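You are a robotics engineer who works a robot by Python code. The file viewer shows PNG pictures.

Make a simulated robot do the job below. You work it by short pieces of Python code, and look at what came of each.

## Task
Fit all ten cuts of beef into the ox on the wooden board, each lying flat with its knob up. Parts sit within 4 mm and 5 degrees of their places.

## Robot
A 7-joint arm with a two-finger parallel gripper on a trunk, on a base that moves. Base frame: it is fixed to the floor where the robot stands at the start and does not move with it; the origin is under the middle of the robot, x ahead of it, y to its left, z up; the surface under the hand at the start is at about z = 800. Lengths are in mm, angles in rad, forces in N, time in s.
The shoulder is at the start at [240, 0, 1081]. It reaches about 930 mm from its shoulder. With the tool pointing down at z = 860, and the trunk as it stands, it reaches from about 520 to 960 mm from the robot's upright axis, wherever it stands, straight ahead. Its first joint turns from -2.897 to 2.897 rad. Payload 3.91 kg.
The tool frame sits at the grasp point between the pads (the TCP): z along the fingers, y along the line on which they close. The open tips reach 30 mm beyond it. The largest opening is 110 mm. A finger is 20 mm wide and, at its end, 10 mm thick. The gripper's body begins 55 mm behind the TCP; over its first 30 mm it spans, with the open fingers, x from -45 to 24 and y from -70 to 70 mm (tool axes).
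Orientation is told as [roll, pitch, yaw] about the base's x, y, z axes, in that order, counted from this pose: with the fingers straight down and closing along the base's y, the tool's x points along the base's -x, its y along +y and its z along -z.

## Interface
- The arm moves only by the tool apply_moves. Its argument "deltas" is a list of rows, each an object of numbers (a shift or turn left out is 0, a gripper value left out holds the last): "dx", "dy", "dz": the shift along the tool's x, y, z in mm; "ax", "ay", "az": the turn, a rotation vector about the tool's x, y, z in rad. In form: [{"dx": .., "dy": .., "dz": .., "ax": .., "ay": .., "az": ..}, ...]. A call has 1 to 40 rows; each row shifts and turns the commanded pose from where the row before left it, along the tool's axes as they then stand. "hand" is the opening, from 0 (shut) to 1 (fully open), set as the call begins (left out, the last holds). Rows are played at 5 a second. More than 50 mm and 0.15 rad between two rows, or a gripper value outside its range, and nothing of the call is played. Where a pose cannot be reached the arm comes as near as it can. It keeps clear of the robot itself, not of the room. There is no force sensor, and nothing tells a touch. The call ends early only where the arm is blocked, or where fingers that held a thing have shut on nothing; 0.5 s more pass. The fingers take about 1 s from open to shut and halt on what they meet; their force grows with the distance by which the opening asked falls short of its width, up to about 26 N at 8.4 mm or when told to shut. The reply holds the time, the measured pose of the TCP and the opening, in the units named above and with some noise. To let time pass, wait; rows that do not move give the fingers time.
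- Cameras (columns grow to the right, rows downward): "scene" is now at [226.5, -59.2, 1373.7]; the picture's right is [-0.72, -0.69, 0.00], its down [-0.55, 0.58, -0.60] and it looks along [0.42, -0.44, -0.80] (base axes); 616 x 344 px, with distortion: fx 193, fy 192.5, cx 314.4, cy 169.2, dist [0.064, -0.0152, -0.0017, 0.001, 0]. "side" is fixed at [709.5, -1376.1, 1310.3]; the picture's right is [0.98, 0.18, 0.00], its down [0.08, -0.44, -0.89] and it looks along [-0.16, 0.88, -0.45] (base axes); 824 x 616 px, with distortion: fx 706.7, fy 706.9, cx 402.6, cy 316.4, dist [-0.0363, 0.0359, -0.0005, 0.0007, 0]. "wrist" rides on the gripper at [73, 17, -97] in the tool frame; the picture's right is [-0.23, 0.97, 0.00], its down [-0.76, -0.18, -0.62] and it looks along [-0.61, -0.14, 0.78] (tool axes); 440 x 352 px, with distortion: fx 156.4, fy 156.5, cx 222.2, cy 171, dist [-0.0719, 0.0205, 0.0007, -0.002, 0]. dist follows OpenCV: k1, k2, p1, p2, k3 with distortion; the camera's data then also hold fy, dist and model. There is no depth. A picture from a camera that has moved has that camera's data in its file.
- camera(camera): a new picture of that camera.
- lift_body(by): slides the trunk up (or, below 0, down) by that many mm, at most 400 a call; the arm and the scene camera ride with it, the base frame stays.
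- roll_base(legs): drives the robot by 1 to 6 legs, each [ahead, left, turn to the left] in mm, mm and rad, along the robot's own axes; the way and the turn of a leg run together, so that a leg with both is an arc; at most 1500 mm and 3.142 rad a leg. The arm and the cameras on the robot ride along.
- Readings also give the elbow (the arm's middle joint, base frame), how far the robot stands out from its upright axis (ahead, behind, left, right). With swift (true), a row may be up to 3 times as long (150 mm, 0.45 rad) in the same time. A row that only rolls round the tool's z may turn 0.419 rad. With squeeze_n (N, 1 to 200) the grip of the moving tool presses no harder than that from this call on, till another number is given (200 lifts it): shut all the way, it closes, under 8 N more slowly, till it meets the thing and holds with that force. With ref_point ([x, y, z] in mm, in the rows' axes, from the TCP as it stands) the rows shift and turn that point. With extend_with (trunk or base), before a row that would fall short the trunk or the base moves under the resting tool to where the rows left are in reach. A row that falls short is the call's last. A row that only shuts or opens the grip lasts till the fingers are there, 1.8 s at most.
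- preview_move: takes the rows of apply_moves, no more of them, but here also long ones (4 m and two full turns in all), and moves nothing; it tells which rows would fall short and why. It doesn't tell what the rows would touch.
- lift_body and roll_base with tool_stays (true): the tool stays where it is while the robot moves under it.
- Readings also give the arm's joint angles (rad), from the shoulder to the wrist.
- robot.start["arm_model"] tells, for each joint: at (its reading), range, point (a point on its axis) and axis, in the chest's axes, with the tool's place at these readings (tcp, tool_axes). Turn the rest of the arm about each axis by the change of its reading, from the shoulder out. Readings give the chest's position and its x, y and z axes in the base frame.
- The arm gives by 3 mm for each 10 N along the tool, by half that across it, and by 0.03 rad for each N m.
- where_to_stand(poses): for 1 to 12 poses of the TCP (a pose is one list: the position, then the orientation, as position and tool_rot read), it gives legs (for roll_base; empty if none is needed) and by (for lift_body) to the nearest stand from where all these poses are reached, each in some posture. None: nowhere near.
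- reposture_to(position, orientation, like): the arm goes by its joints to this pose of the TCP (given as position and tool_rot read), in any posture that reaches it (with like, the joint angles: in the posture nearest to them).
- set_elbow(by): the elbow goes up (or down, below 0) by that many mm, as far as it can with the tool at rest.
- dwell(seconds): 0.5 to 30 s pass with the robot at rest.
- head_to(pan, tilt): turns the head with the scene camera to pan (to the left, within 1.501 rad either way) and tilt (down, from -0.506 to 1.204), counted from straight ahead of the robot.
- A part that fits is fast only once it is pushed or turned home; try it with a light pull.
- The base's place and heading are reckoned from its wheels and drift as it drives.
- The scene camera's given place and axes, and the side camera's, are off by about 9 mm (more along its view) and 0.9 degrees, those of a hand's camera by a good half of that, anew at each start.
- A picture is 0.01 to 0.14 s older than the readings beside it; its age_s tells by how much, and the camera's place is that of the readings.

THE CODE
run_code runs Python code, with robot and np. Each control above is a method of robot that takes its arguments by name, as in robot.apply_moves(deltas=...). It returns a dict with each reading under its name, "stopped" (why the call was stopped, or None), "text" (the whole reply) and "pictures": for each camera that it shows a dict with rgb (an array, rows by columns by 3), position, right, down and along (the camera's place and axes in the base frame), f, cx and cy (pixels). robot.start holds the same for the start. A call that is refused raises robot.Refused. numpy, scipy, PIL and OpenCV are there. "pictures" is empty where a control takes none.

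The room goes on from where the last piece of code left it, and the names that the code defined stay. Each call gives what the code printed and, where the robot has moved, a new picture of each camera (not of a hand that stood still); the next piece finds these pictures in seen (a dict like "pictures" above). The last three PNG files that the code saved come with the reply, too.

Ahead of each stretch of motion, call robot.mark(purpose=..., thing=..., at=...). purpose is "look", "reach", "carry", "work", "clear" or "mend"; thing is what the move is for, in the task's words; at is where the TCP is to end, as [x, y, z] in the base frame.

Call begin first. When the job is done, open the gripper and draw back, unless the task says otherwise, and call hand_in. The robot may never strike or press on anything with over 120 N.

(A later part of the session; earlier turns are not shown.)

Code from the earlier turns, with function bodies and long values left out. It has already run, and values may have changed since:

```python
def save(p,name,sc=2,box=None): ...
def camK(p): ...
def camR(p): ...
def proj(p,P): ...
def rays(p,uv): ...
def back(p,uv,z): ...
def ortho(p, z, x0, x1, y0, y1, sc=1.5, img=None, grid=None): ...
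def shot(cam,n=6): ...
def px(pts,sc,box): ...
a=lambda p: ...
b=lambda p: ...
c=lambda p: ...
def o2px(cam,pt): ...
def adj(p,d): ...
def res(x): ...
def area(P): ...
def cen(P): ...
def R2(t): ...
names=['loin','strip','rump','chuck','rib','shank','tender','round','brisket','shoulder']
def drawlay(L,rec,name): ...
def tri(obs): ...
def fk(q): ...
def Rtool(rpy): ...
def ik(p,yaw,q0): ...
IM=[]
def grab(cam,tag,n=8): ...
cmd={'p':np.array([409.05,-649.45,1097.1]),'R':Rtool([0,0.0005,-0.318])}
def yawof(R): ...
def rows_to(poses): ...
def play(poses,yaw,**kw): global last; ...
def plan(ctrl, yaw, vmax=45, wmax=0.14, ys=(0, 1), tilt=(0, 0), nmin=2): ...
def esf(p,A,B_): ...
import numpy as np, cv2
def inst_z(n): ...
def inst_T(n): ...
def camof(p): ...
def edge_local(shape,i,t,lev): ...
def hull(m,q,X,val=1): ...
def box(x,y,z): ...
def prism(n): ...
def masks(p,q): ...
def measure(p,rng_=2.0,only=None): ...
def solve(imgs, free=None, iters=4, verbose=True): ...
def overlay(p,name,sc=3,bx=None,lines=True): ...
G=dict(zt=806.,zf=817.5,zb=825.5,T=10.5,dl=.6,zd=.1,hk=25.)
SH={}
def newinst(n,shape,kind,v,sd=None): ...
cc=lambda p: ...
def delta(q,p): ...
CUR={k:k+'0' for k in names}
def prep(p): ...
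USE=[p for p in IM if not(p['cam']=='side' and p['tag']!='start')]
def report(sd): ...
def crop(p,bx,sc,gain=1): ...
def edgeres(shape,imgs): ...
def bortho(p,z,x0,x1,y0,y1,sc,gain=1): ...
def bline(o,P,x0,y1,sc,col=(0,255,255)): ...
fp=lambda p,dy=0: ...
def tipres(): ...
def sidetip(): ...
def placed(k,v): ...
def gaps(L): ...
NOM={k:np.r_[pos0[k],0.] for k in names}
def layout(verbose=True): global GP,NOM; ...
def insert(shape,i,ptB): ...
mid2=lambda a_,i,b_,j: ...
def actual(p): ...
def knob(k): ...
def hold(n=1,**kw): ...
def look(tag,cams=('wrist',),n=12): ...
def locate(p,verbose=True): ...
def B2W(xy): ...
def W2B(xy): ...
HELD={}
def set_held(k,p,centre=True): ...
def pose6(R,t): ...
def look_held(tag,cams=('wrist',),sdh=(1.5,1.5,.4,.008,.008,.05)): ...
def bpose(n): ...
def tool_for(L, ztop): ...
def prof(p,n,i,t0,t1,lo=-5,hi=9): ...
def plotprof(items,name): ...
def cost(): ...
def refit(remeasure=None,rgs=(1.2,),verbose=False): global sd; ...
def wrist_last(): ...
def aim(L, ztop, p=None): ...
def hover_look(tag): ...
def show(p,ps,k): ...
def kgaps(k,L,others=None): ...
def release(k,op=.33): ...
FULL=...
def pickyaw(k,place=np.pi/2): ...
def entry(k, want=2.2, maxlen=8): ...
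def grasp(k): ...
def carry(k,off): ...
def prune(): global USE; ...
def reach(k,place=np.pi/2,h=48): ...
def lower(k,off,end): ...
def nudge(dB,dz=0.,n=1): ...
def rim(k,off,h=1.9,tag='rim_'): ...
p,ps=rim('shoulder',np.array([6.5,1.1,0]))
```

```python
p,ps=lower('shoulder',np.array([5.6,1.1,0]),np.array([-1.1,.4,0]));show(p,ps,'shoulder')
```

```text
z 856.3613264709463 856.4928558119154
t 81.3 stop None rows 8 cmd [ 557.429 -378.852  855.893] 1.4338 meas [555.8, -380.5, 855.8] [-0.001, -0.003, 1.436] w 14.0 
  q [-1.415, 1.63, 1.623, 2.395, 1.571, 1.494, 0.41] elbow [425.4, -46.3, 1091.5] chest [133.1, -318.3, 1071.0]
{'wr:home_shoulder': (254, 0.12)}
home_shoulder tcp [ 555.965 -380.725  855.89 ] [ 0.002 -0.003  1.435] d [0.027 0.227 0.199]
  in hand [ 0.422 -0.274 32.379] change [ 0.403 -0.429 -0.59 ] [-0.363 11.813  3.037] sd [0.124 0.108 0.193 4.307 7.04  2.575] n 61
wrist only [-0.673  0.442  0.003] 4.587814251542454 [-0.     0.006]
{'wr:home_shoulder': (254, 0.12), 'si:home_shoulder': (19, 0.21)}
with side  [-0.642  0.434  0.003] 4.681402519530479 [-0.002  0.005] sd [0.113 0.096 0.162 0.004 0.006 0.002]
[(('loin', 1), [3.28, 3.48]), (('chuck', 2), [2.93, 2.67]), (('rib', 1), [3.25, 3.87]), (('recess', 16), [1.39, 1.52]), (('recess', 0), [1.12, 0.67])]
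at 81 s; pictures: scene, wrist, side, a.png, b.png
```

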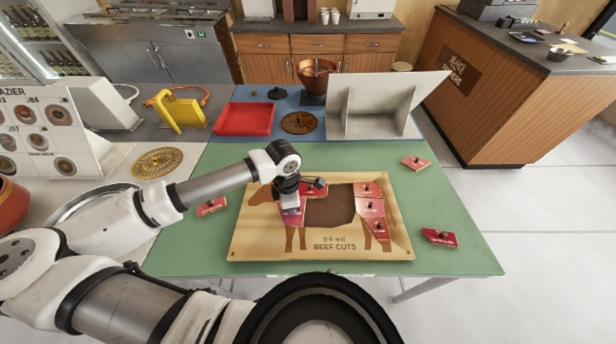

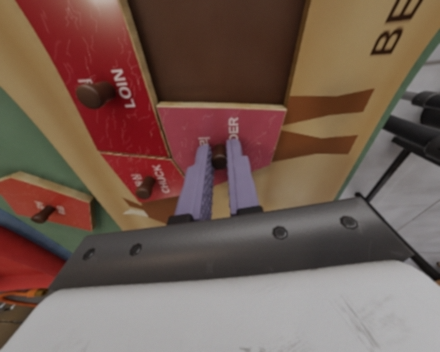

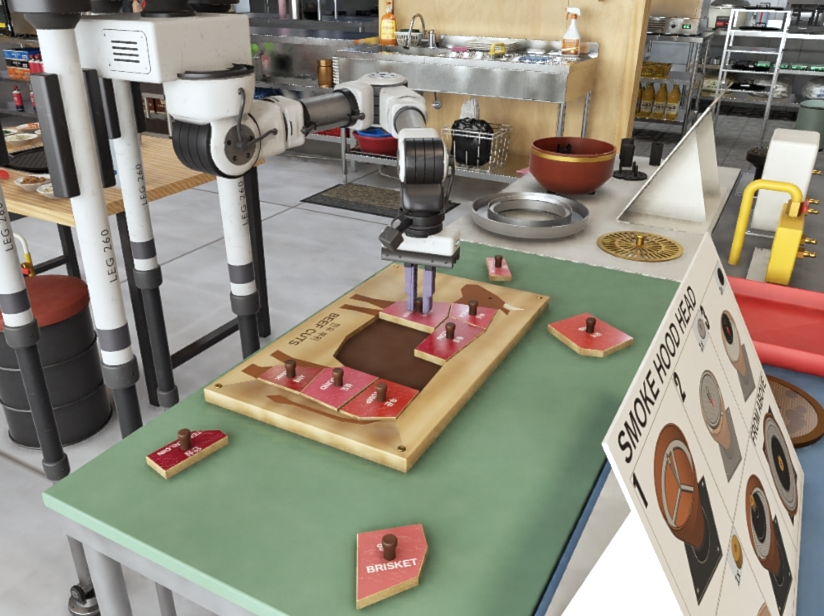

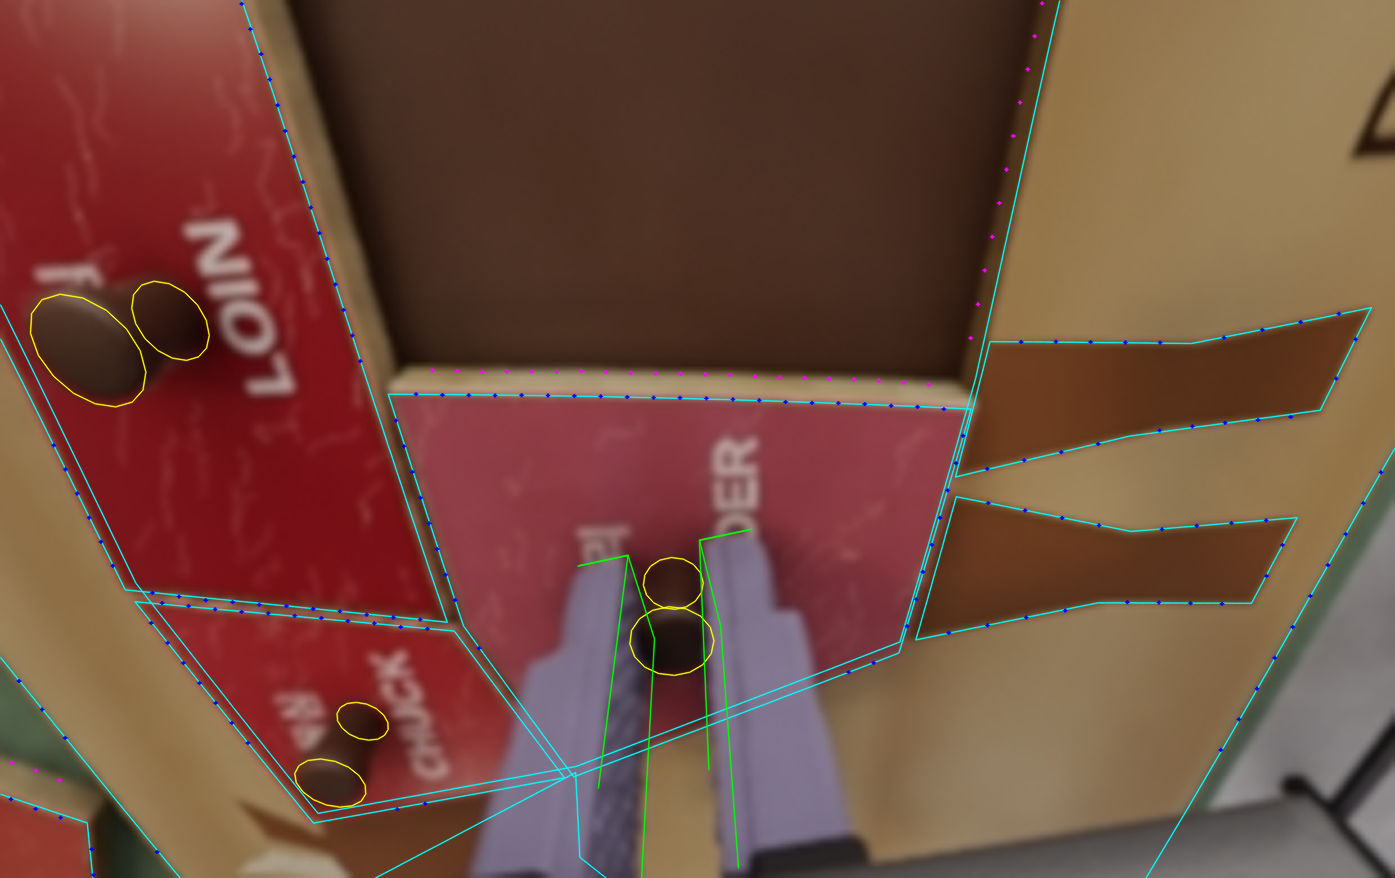

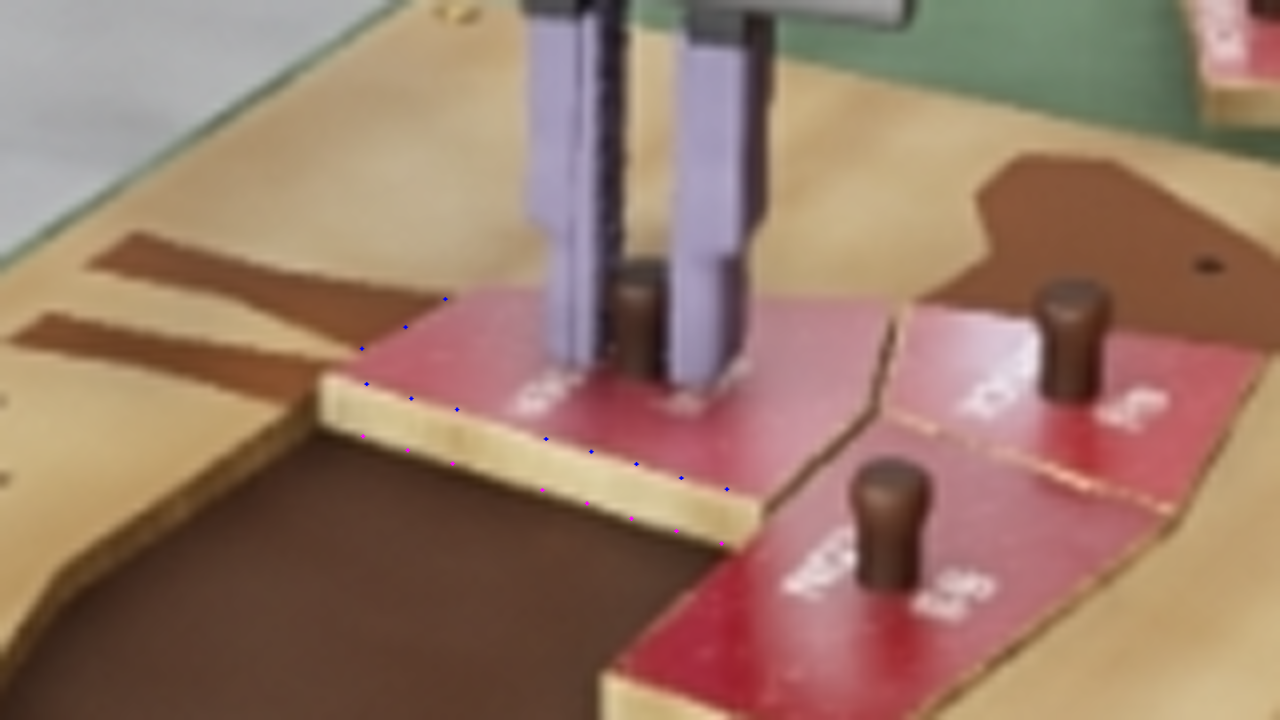

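```python
OFF=np.array([1.2,1.5,-.3])
def carry(k,off):
    tg0,e=tool_for(NOM[k],G['zb']+3.4)
    tg,e=tool_for(NOM[k]+off,G['zb']+3.4+10+4);tg=tg+[1.1,1.4,.2];c0=cmd['p']
    ps=plan([c0+[0,0,60],c0+[0,0,90],np.r_[tg[:2],940],np.r_[tg[:2],925],tg],e[2],ys=(.15,.88))
    fine=[(a_[0]*(1-u)+b_[0]*u,b_[1]) for a_,b_ in zip(ps[:-1],ps[1:]) for u in(.33,.66,1)]
    for P,Rw in fine:   # the cut's underside must clear every knob it passes over
        Q=(np.c_[SH[k],np.full(len(SH[k]),-10.)]@HELD['R'].T+HELD['t'])@Rw.T+P
        for o in names:
            if o!=k:
                kb=knob(o);d=cv2.pointPolygonTest(Q[:,:2].astype(np.float32),(float(kb[0]),float(kb[1])),True)
                assert not(d>-14 and Q[:,2].min()<kb[2]+22+8),(o,P,d)
    pv=robot.preview_move(deltas=rows_to(ps))['text'];assert pv.startswith('every'),pv
    robot.mark(purpose='carry',thing=FULL[k],at=[float(v) for v in tg0])
    r=play(ps,e[2]);assert r['stopped'] is None and 'out of reach' not in r['text'],r['text']
    p,ps=hover_look('hov_'+k);refit([q for q in USE if q['tag'].endswith(k)]);set_held(k,p,False)
    print('hover',bpose(CUR[k])-NOM[k],'want',off,kgaps(k,bpose(CUR[k])));print('at place',kgaps(k,NOM[k]));return p,ps
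p,ps=release('shoulder')
p=reach('rib',np.radians(100))
grasp('rib');p,ps=carry('rib',np.array([1.5,.9,0]));show(p,ps,'rib')
```

```text
t 82.4 stop None rows 1 cmd [ 557.429 -378.852  855.893] 1.4338 meas [555.7, -379.4, 855.8] [-0.001, -0.003, 1.436] w 35.8 
  q [-1.415, 1.628, 1.625, 2.395, 1.573, 1.494, 0.408] elbow [425.7, -46.2, 1090.8] chest [133.1, -318.2, 1071.0]
{'wr:rel_shoulder': (217, 0.12), 'si:rel_shoulder': (10, 0.24)}
released shoulder [-0.446  0.284  0.004] top over board 4.324660578315388 tilt [0.008 0.003] sd [0.247 0.488 0.357 0.007 0.008 0.009] tcp [ 555.794 -380.606  855.278] [ 0.002 -0.003  1.435]
[(('loin', 1), [3.39, 3.64]), (('chuck', 2), [3.13, 2.93]), (('rib', 1), [2.98, 3.73]), (('recess', 16), [1.31, 1.38]), (('recess', 0), [1.29, 0.73])]
t 84.8 stop None rows 9 cmd [ 820.344 -371.314  891.698] 0.9733 meas [819.3, -372.4, 890.0] [0.0, 0.001, 0.976] w 35.8 
  q [-0.991, 1.63, 1.571, 1.426, 1.511, 1.58, 1.414] elbow [530.0, -152.1, 1089.7] chest [134.6, -318.2, 1068.8]
{'wr:pre_rib': (103, 0.2)}
pre_rib d [ 0.096 -0.02   0.247] [0.656 0.596 1.979] sd [0.133 0.112 0.15  1.187 1.28  0.449] tcp [ 819.196 -373.023  890.186] [0.001 0.001 0.978]
paint gaps wall, piece [1.197 2.79 ] rms 0.1705815245997369
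t 85.9 stop None rows 3 cmd [ 820.377 -371.211  845.505] 0.9733 meas [821.1, -371.5, 843.8] [-0.001, -0.001, 0.978] w 35.8 
  q [-0.986, 1.574, 1.623, 1.421, 1.56, 1.518, 1.414] elbow [533.2, -152.9, 1065.7] chest [134.6, -318.1, 1068.8]
{'wr:at_rib': (76, 0.16)}
at_rib d [-0.309 -0.707  0.207] [-1.108 -0.398  1.268] sd [0.071 0.069 0.102 1.315 1.263 0.467] tcp [ 820.508 -372.83   844.365] [-0.001 -0.001  0.979]
off knob [1.296 0.024 0.341]
t 87.7 stop None rows 1 cmd [ 820.377 -371.211  845.505] 0.9733 meas [821.2, -371.5, 843.8] [-0.001, -0.001, 0.978] w 13.9 
  q [-0.986, 1.574, 1.623, 1.421, 1.56, 1.518, 1.414] elbow [533.2, -152.9, 1065.7] chest [134.6, -318.1, 1068.8]
t 90.4 stop None rows 11 cmd [ 527.356 -457.968  870.402] 1.4414 meas [525.7, -459.5, 870.6] [-0.004, 0.001, 1.436] w 13.9 
  q [-1.176, 1.681, 1.592, 2.433, 1.517, 1.473, 0.134] elbow [492.3, -103.1, 1106.8] chest [134.6, -318.1, 1069.2]
{'wr:hov_rib': (166, 0.08)}
hov_rib tcp [ 525.646 -460.11   869.842] [-0.002  0.001  1.437] d [-0.305 -0.195 -0.125]
  in hand [ 1.575  0.25  33.815] change [ 0.226  0.021 -0.023] [ 3.193 -0.283  1.469] sd [0.101 0.074 0.112 4.458 4.928 1.512] n 61
wrist only [ 2.676  0.602 -0.006] 17.06496344148968 [-0.002 -0.004]
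{'wr:hov_rib': (166, 0.08), 'si:hov_rib': (26, 0.19)}
with side  [ 2.675  0.611 -0.006] 17.048283592669236 [-0.    -0.003] sd [0.106 0.112 0.099 0.003 0.003 0.001]
paint gaps wall, piece [1.199 2.777] rms 0.17155447186002915
hover [ 2.672  0.622 -0.005] want [1.5 0.9 0. ] [(('loin', 0), [3.35, 2.82]), (('recess', 15), [2.05, 2.18]), (('shoulder', 4), [6.29, 7.09]), (('tender', 1), [0.82, 1.85]), (('brisket', 4), [0.23, 0.28])]
at place [(('loin', 0), [3.8, 3.58]), (('recess', 15), [1.48, 1.2]), (('shoulder', 4), [3.93, 4.24]), (('tender', 1), [3.29, 4.13]), (('brisket', 4), [2.93, 2.56])]
at 90 s; pictures: scene, wrist, side, c.png, a.png, b.png
```

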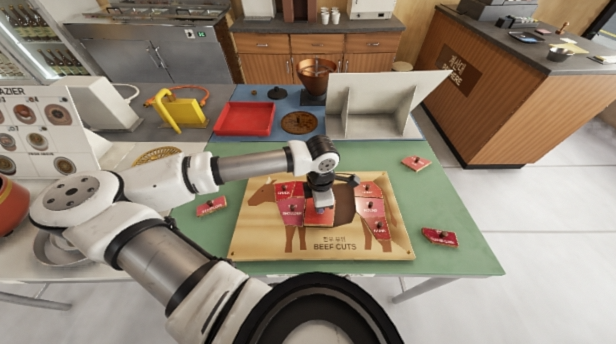

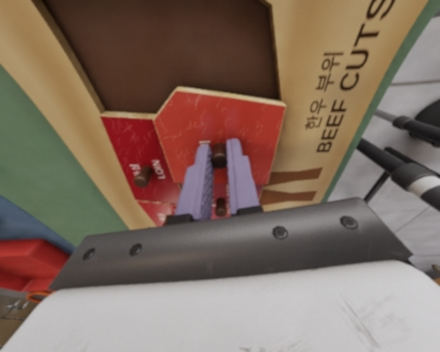

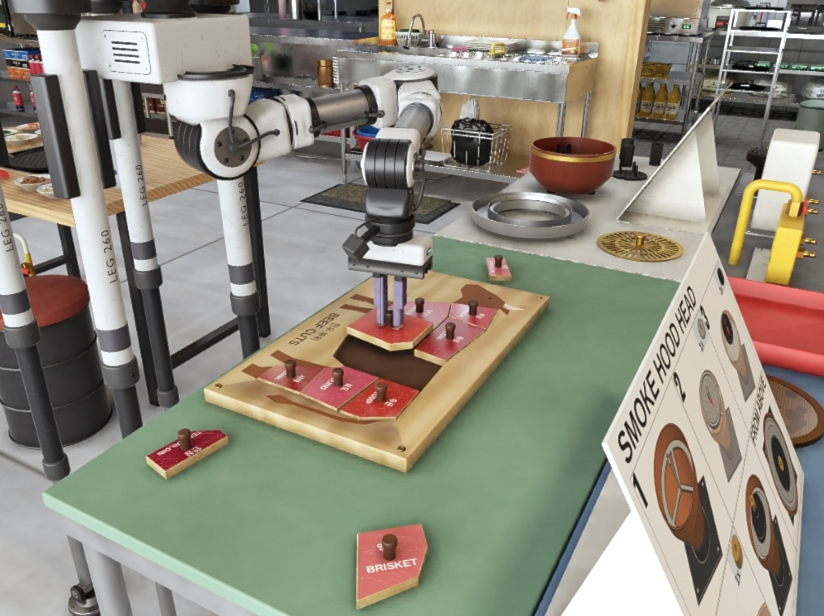

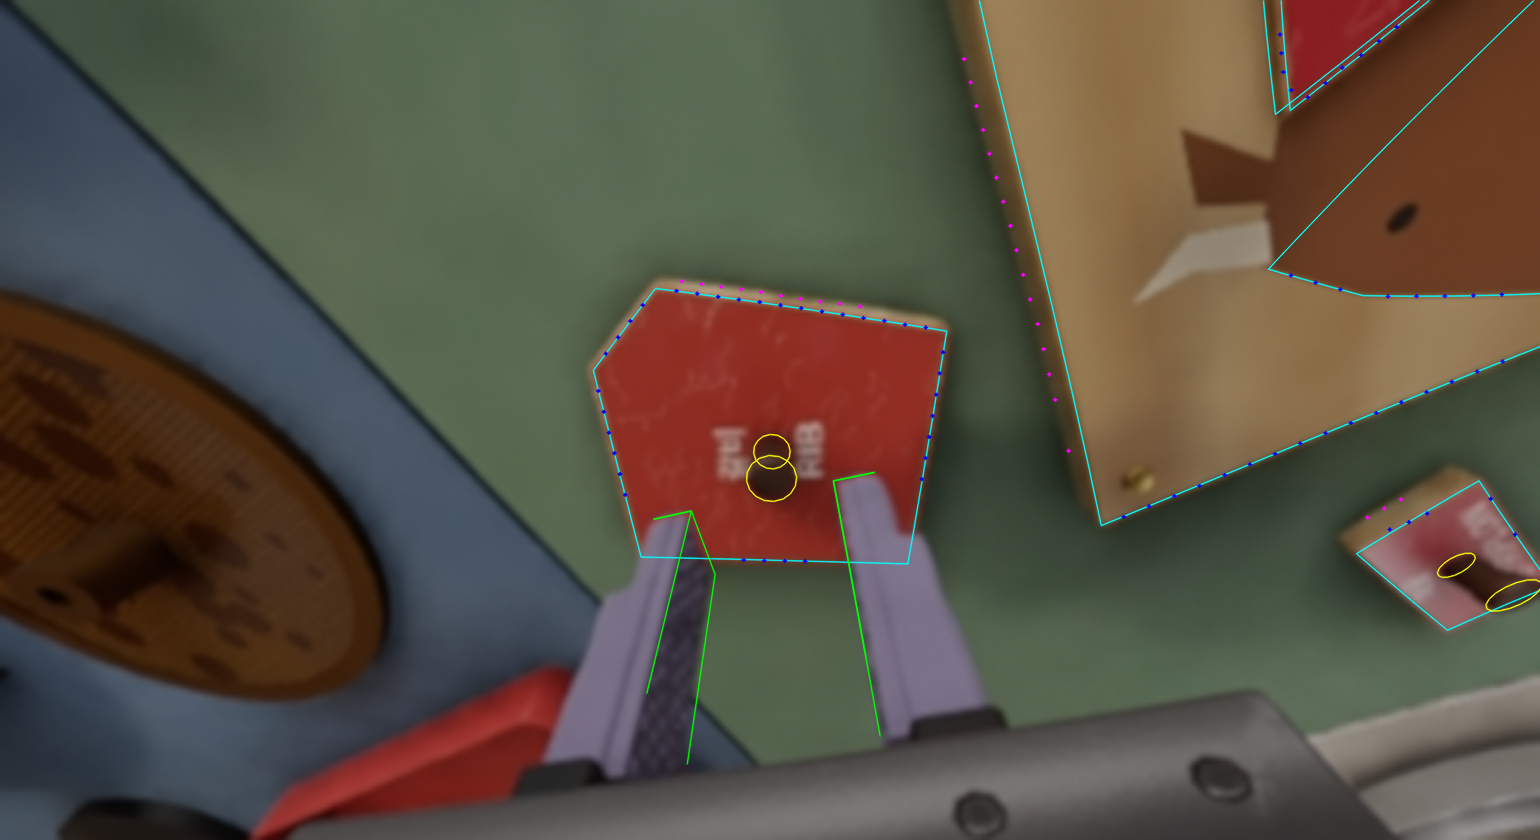

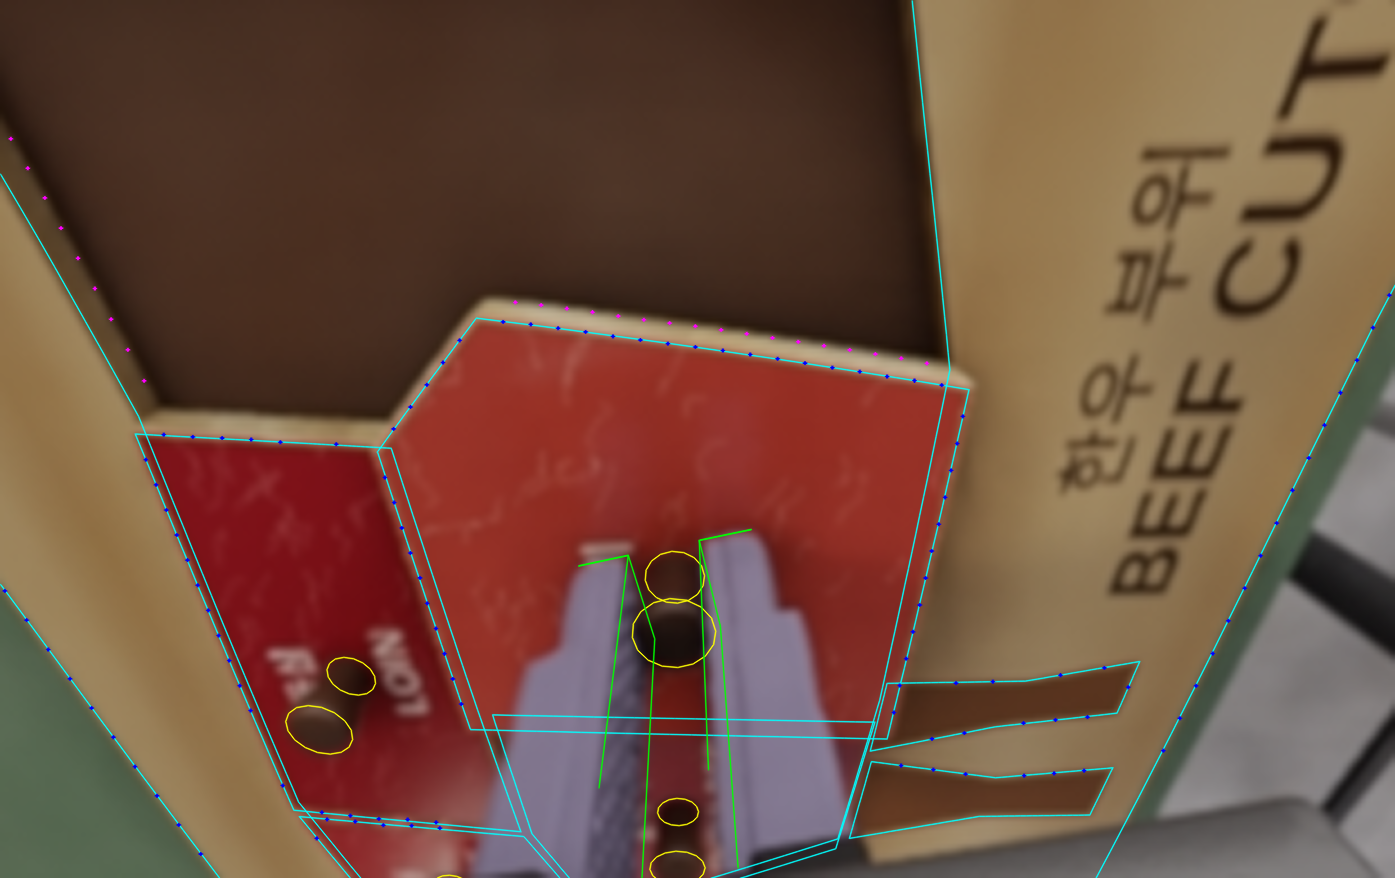

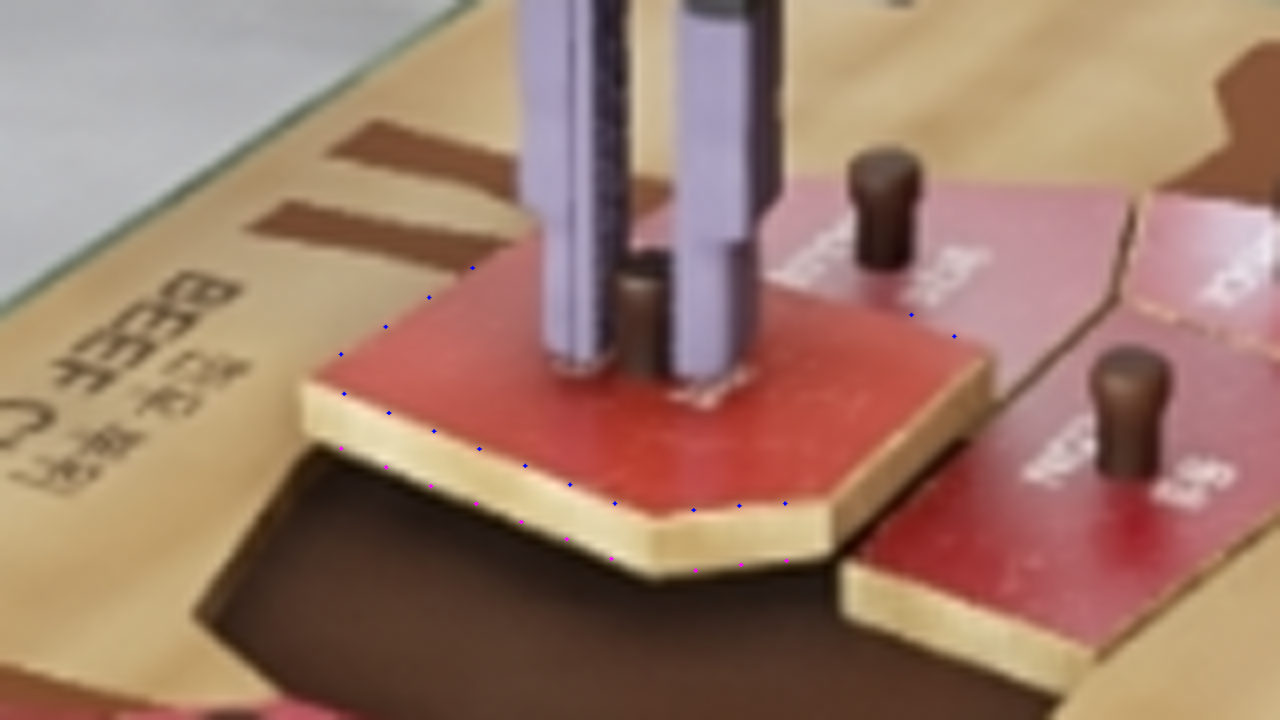

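```python
p,ps=lower('rib',np.array([1.2,.7,-.003]),np.array([-1.8,.1,0]));show(p,ps,'rib')
```

```text
z 856.8633254020119 856.6627159859268
t 92.2 stop None rows 8 cmd [ 528.323 -453.566  856.063] 1.4464 meas [527.7, -456.2, 858.3] [-0.004, 0.002, 1.443] w 13.9 
  q [-1.187, 1.667, 1.632, 2.433, 1.557, 1.456, 0.138] elbow [487.0, -101.4, 1103.7] chest [134.4, -318.3, 1069.3]
{'wr:home_rib': (171, 0.07)}
home_rib tcp [ 527.229 -456.012  856.473] [-0.001  0.003  1.445] d [-0.54   0.677 -1.366]
  in hand [ 1.391  0.394 33.05 ] change [-0.061  0.16  -0.765] [7.862 0.571 5.244] sd [0.1   0.068 0.144 4.728 5.089 1.764] n 61
wrist only [-1.642  0.705 -0.002] 4.459519004053277 [-0.003 -0.01 ]
{'wr:home_rib': (171, 0.09), 'si:home_rib': (27, 0.16)}
with side  [-1.624  0.799 -0.001] 4.168342243365714 [-0.004 -0.001] sd [0.104 0.103 0.119 0.003 0.004 0.002]
[(('loin', 0), [3.01, 2.69]), (('recess', 15), [2.14, 1.98]), (('shoulder', 4), [2.17, 2.63]), (('tender', 1), [3.92, 4.76]), (('brisket', 4), [4.62, 4.37])]
at 92 s; pictures: scene, wrist, side, a.png, b.png
```

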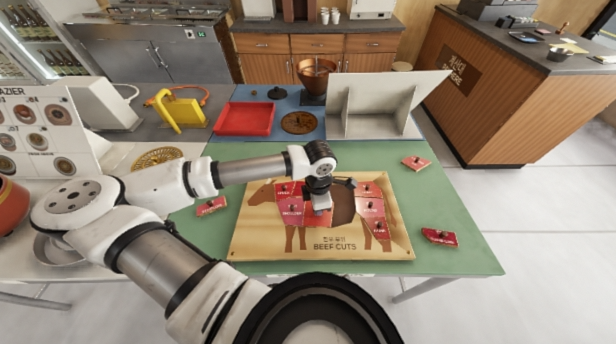

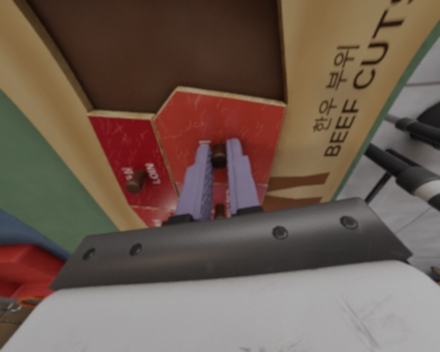

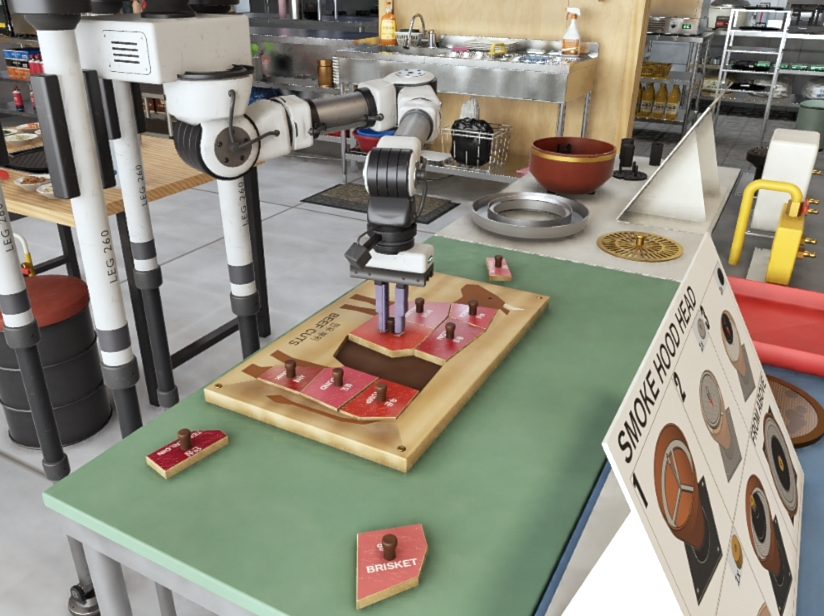

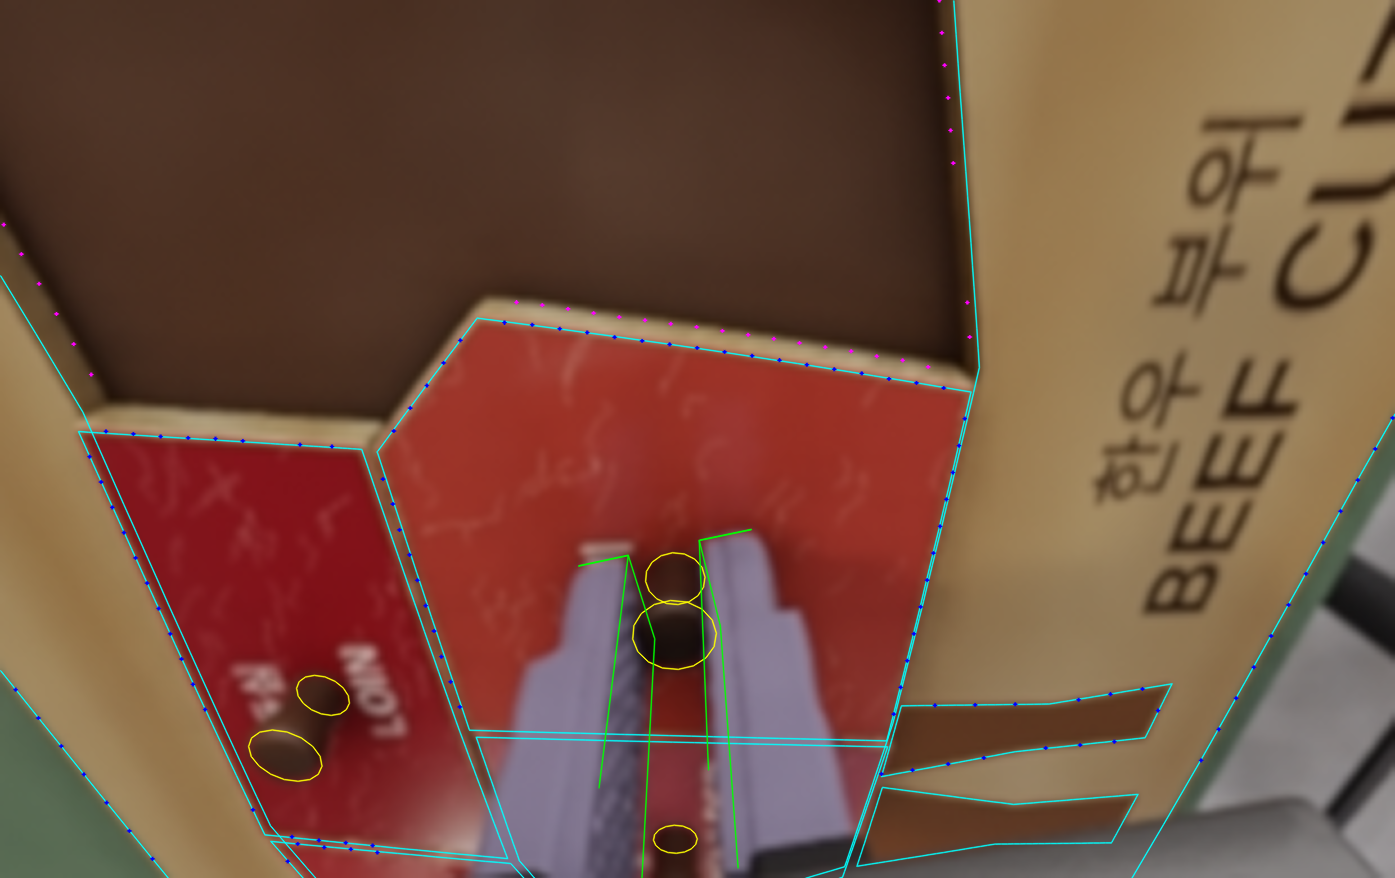

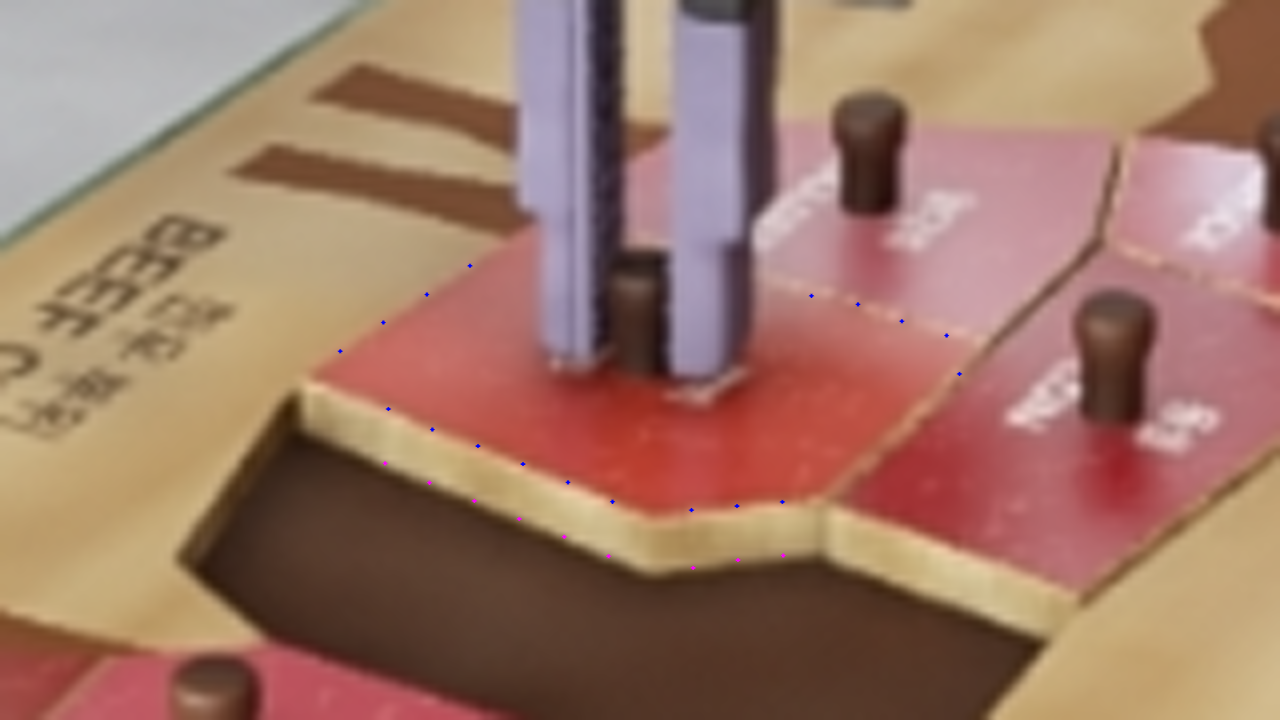

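```python
p,ps=release('rib')
p=reach('brisket',np.radians(10))
grasp('brisket');p,ps=carry('brisket',np.array([-.4,3.,0]));show(p,ps,'brisket')
```

```text
t 93.0 stop None rows 1 cmd [ 528.323 -453.566  856.063] 1.4464 meas [527.6, -454.8, 853.3] [-0.004, 0.004, 1.445] w 36.3 
  q [-1.19, 1.665, 1.637, 2.433, 1.562, 1.452, 0.14] elbow [486.7, -99.5, 1104.2] chest [134.5, -318.1, 1069.2]
{'wr:rel_rib': (151, 0.09), 'si:rel_rib': (19, 0.18)}
released rib [-1.368  0.74   0.003] top over board 3.9315972839725646 tilt [-0.002 -0.002] sd [0.097 0.146 0.122 0.003 0.003 0.004] tcp [ 527.583 -454.849  854.442] [-0.002  0.003  1.445]
[(('loin', 0), [2.95, 2.91]), (('recess', 15), [2.25, 1.76]), (('shoulder', 4), [2.65, 2.7]), (('tender', 1), [3.84, 4.56]), (('brisket', 4), [4.51, 3.92])]
t 96.5 stop None rows 14 cmd [ 614.78  -882.548  891.728] 2.1654 meas [614.1, -884.7, 893.0] [0.003, 0.002, 2.167] w 36.3 
  q [0.112, 1.691, 1.693, 1.045, 1.407, 1.524, -0.487] elbow [539.2, -529.2, 1105.2] chest [134.6, -318.1, 1069.2]
{'wr:pre_brisket': (35, 0.25)}
pre_brisket d [-1.076 -0.061  1.004] [-0.018  1.545 -1.576] sd [0.196 0.202 0.348 1.894 1.916 1.767] tcp [ 613.255 -884.887  893.562] [0.004 0.    2.165]
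paint gaps wall, piece [1.189 2.795] rms 0.16040350940814985
t 97.4 stop None rows 3 cmd [ 615.094 -881.694  842.488] 2.1654 meas [614.2, -883.2, 842.9] [0.003, 0.0, 2.165] w 36.3 
  q [0.112, 1.623, 1.731, 1.051, 1.443, 1.457, -0.49] elbow [542.2, -528.1, 1084.3] chest [134.6, -318.1, 1069.2]
{'wr:at_brisket': (40, 0.2)}
at_brisket d [-0.266 -0.622 -0.349] [-0.778 -0.133  0.058] sd [0.123 0.127 0.242 1.884 1.963 1.705] tcp [ 613.948 -883.921  842.101] [0.003 0.001 2.165]
off knob [ 0.209  0.038 -1.929]
t 99.4 stop None rows 1 cmd [ 615.094 -881.694  842.488] 2.1654 meas [614.2, -883.1, 843.1] [0.004, 0.002, 2.165] w 13.7 
  q [0.112, 1.625, 1.731, 1.051, 1.443, 1.457, -0.492] elbow [542.2, -528.1, 1084.3] chest [134.6, -318.1, 1069.2]
t 105.1 stop None rows 26 cmd [ 498.852 -528.257  868.138] -0.1403 meas [495.3, -528.8, 867.5] [-0.003, 0.002, -0.136] w 13.7 
  q [-0.93, 1.583, 1.569, 2.41, 1.559, 1.56, 1.48] elbow [545.8, -168.4, 1076.0] chest [134.7, -318.1, 1071.5]
{'wr:hov_brisket': (288, 0.22)}
hov_brisket tcp [ 497.072 -530.92   867.578] [-0.001  0.004 -0.136] d [ 1.326 -1.393  0.035]
  in hand [ 0.022  0.735 31.56 ] change [ 0.132  0.272 -0.012] [ 3.142  4.825 -1.571] sd [0.134 0.129 0.357 7.791 6.691 3.846] n 37
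wrist only [0.898 2.5   0.005] 17.05031322900959 [-0.006  0.008]
{'wr:hov_brisket': (288, 0.21), 'si:hov_brisket': (20, 0.44)}
with side  [0.924 2.389 0.007] 17.68999184803704 [-0.008  0.008] sd [0.116 0.126 0.212 0.006 0.006 0.003]
paint gaps wall, piece [1.172 2.802] rms 0.16065465917514624
hover [1.032 2.466 0.005] want [-0.4  3.   0. ] [(('rib', 4), [5.23, 4.99]), (('tender', 0), [0.51, -0.67]), (('round', 3), [2.68, 2.99]), (('recess', 13), [1.18, 1.01]), (('recess', 14), [3.06, 2.87])]
at place [(('rib', 4), [4.82, 4.14]), (('tender', 0), [3.16, 1.68]), (('round', 3), [3.54, 3.67]), (('recess', 13), [0.87, 0.89]), (('recess', 14), [0.87, 1.0])]
at 105 s; pictures: scene, wrist, side, c.png, a.png, b.png
```

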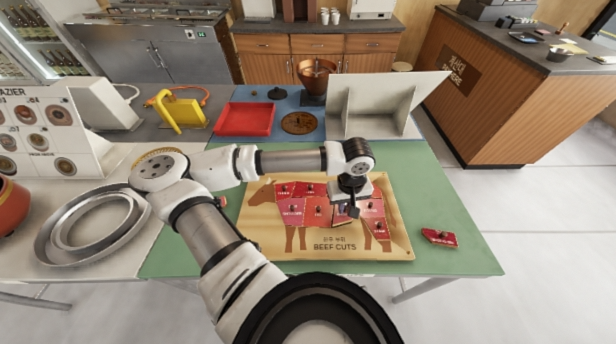

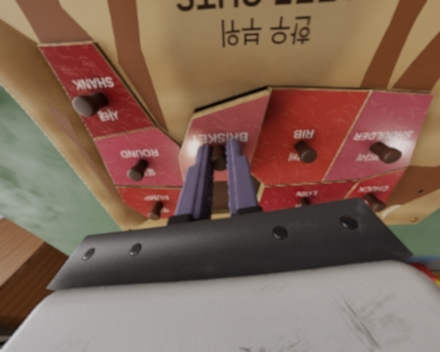

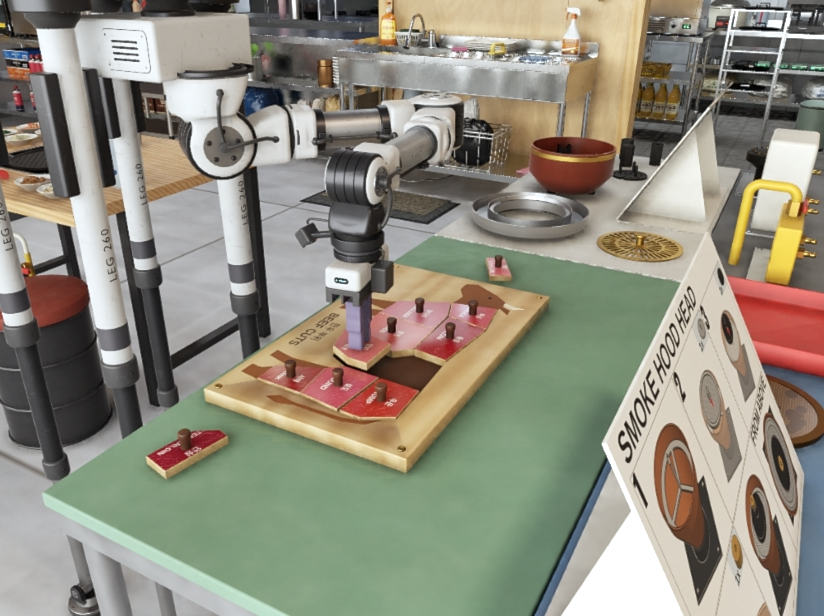

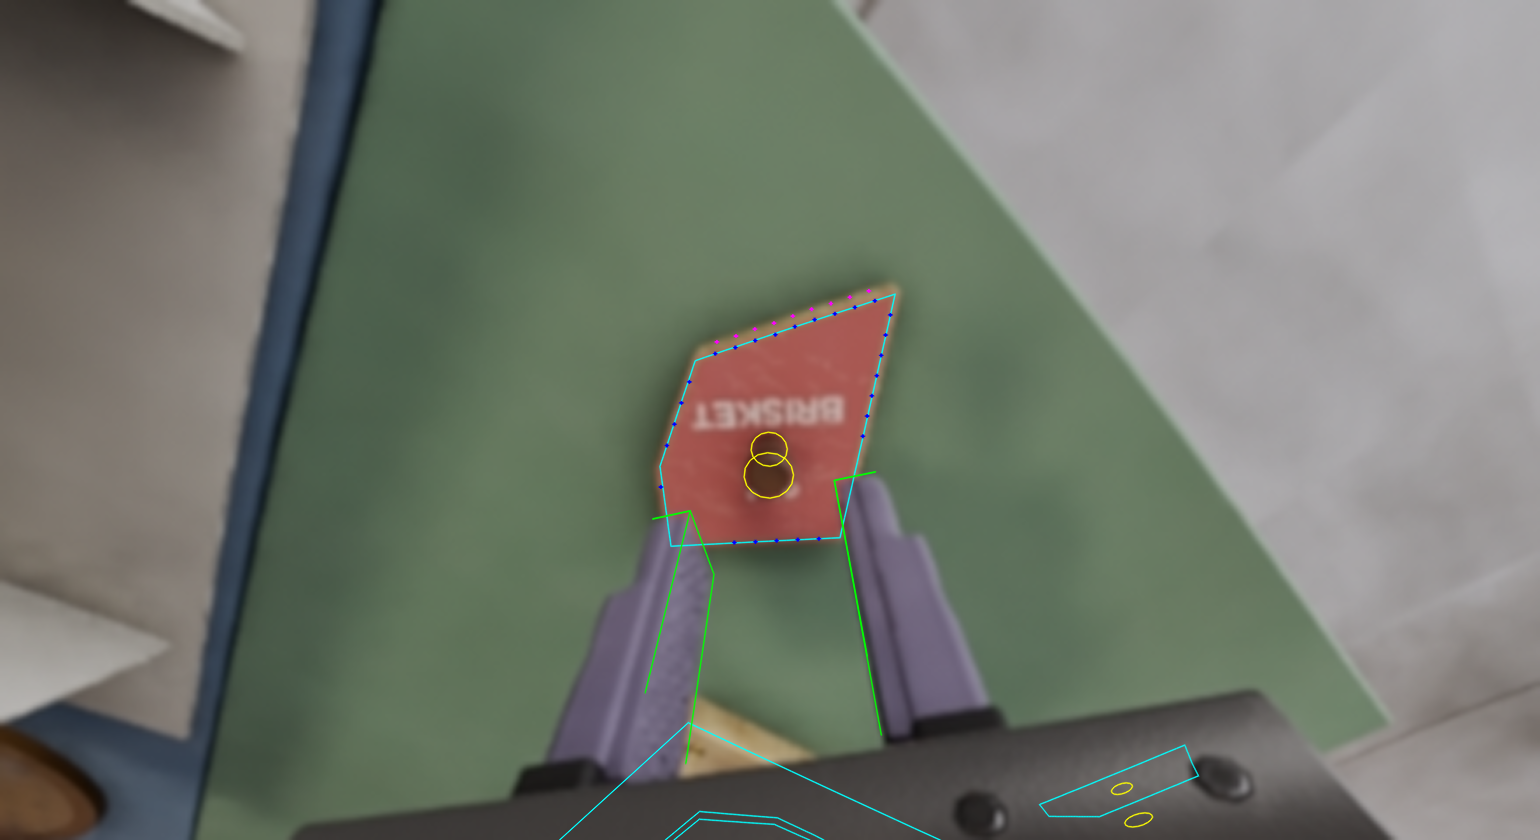

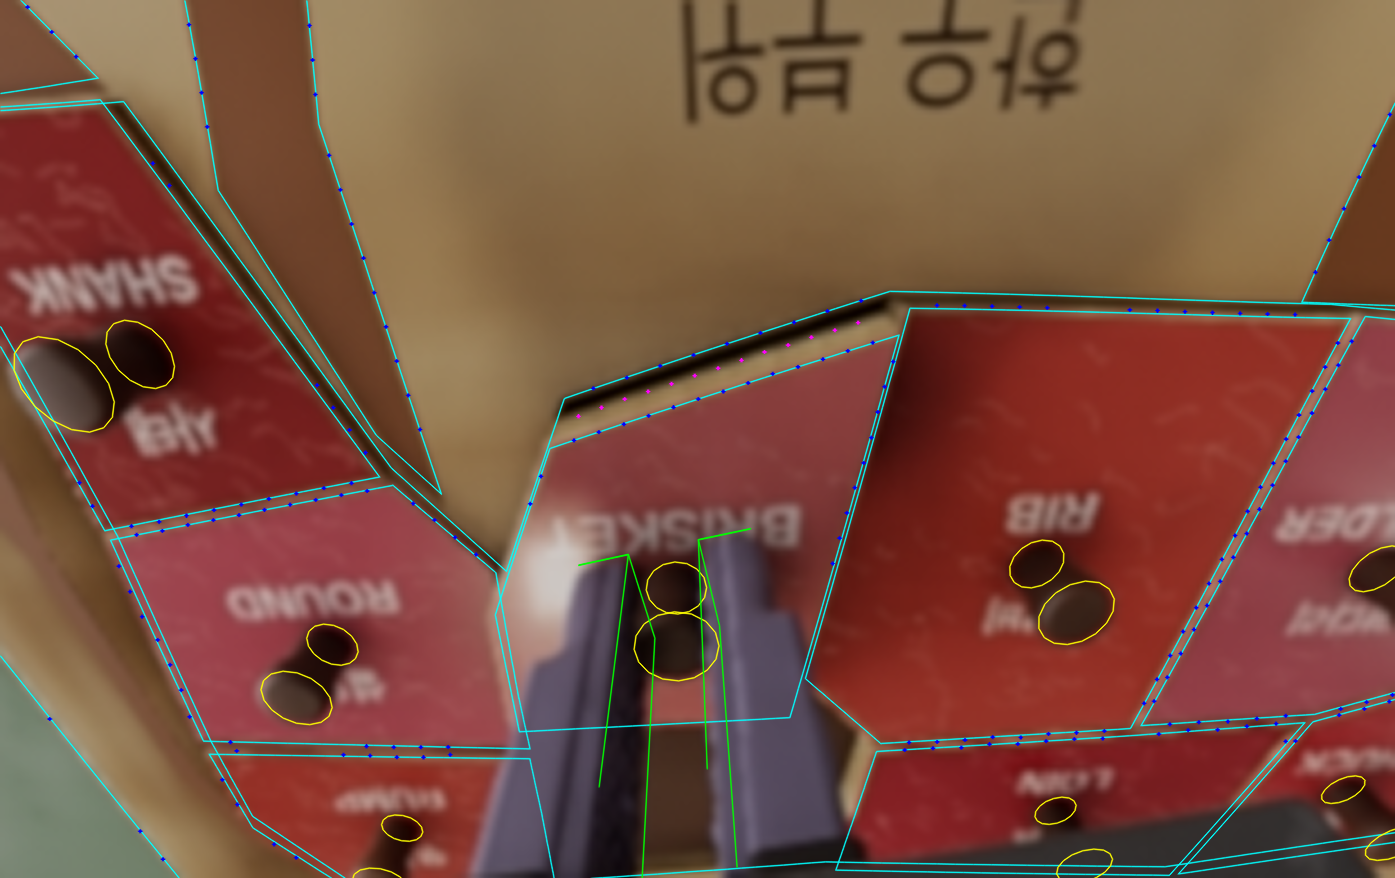

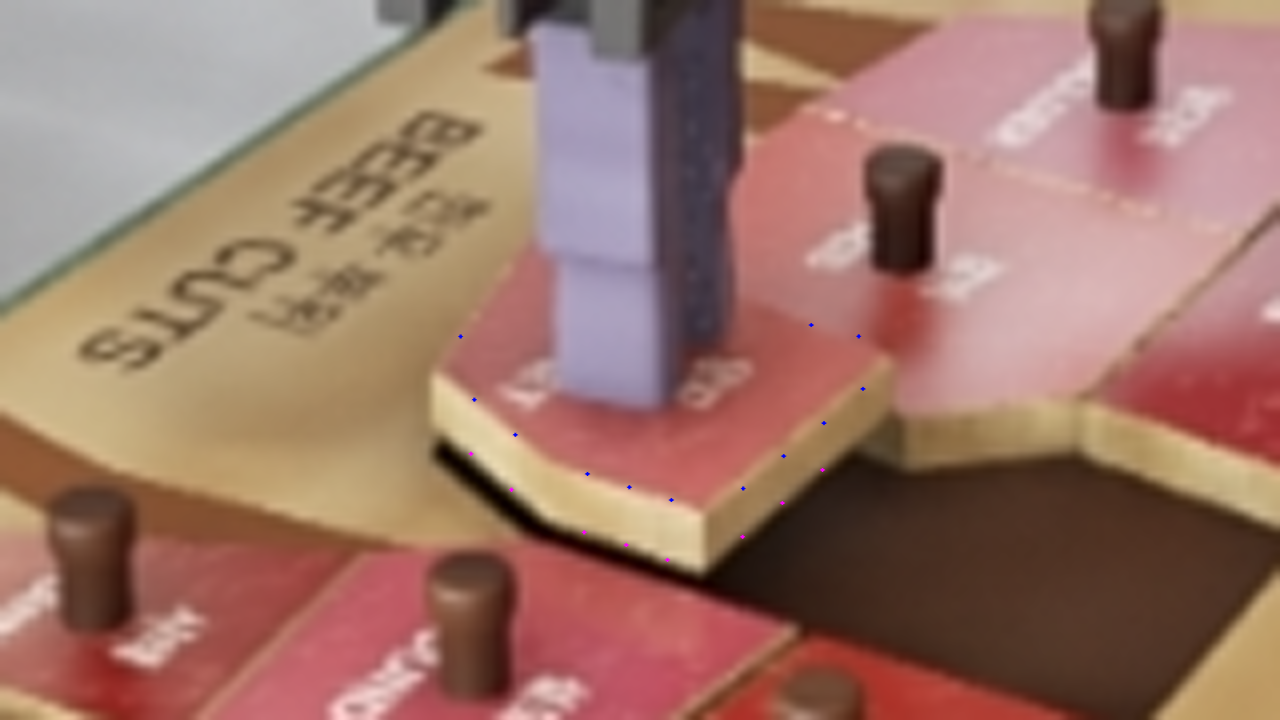

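```python
p,ps=lower('brisket',np.array([-.3,2.6,.003]),np.array([-1.2,-.8,0]));show(p,ps,'brisket')
```

```text
z 853.8658608530848 854.4181851275446
t 106.8 stop None rows 8 cmd [ 496.173 -525.334  853.818] -0.1455 meas [495.1, -526.1, 854.4] [-0.001, 0.001, -0.144] w 13.7 
  q [-0.941, 1.571, 1.609, 2.423, 1.6, 1.543, 1.487] elbow [542.9, -165.8, 1067.6] chest [134.8, -318.1, 1071.5]
{'wr:home_brisket': (239, 0.21)}
home_brisket tcp [ 495.272 -526.814  853.976] [-0.     0.002 -0.145] d [ 0.099 -0.276 -0.421]
  in hand [-0.601  0.463 30.76 ] change [-0.461 -0.001 -0.075] [-1.307 -0.843  2.735] sd [0.197 0.201 0.381 7.874 7.793 6.001] n 21
wrist only [-2.313  0.146 -0.006] 4.2880390964649 [-0.005  0.005]
{'wr:home_brisket': (239, 0.22), 'si:home_brisket': (12, 0.64)}
with side  [-2.277  0.038 -0.006] 4.561009360768821 [-0.006  0.008] sd [0.158 0.198 0.243 0.007 0.007 0.005]
[(('rib', 4), [2.75, 1.61]), (('tender', 0), [3.29, 1.54]), (('round', 3), [5.78, 5.74]), (('recess', 13), [2.8, 3.03]), (('recess', 14), [1.42, 1.88])]
at 107 s; pictures: scene, wrist, side, a.png, b.png
```

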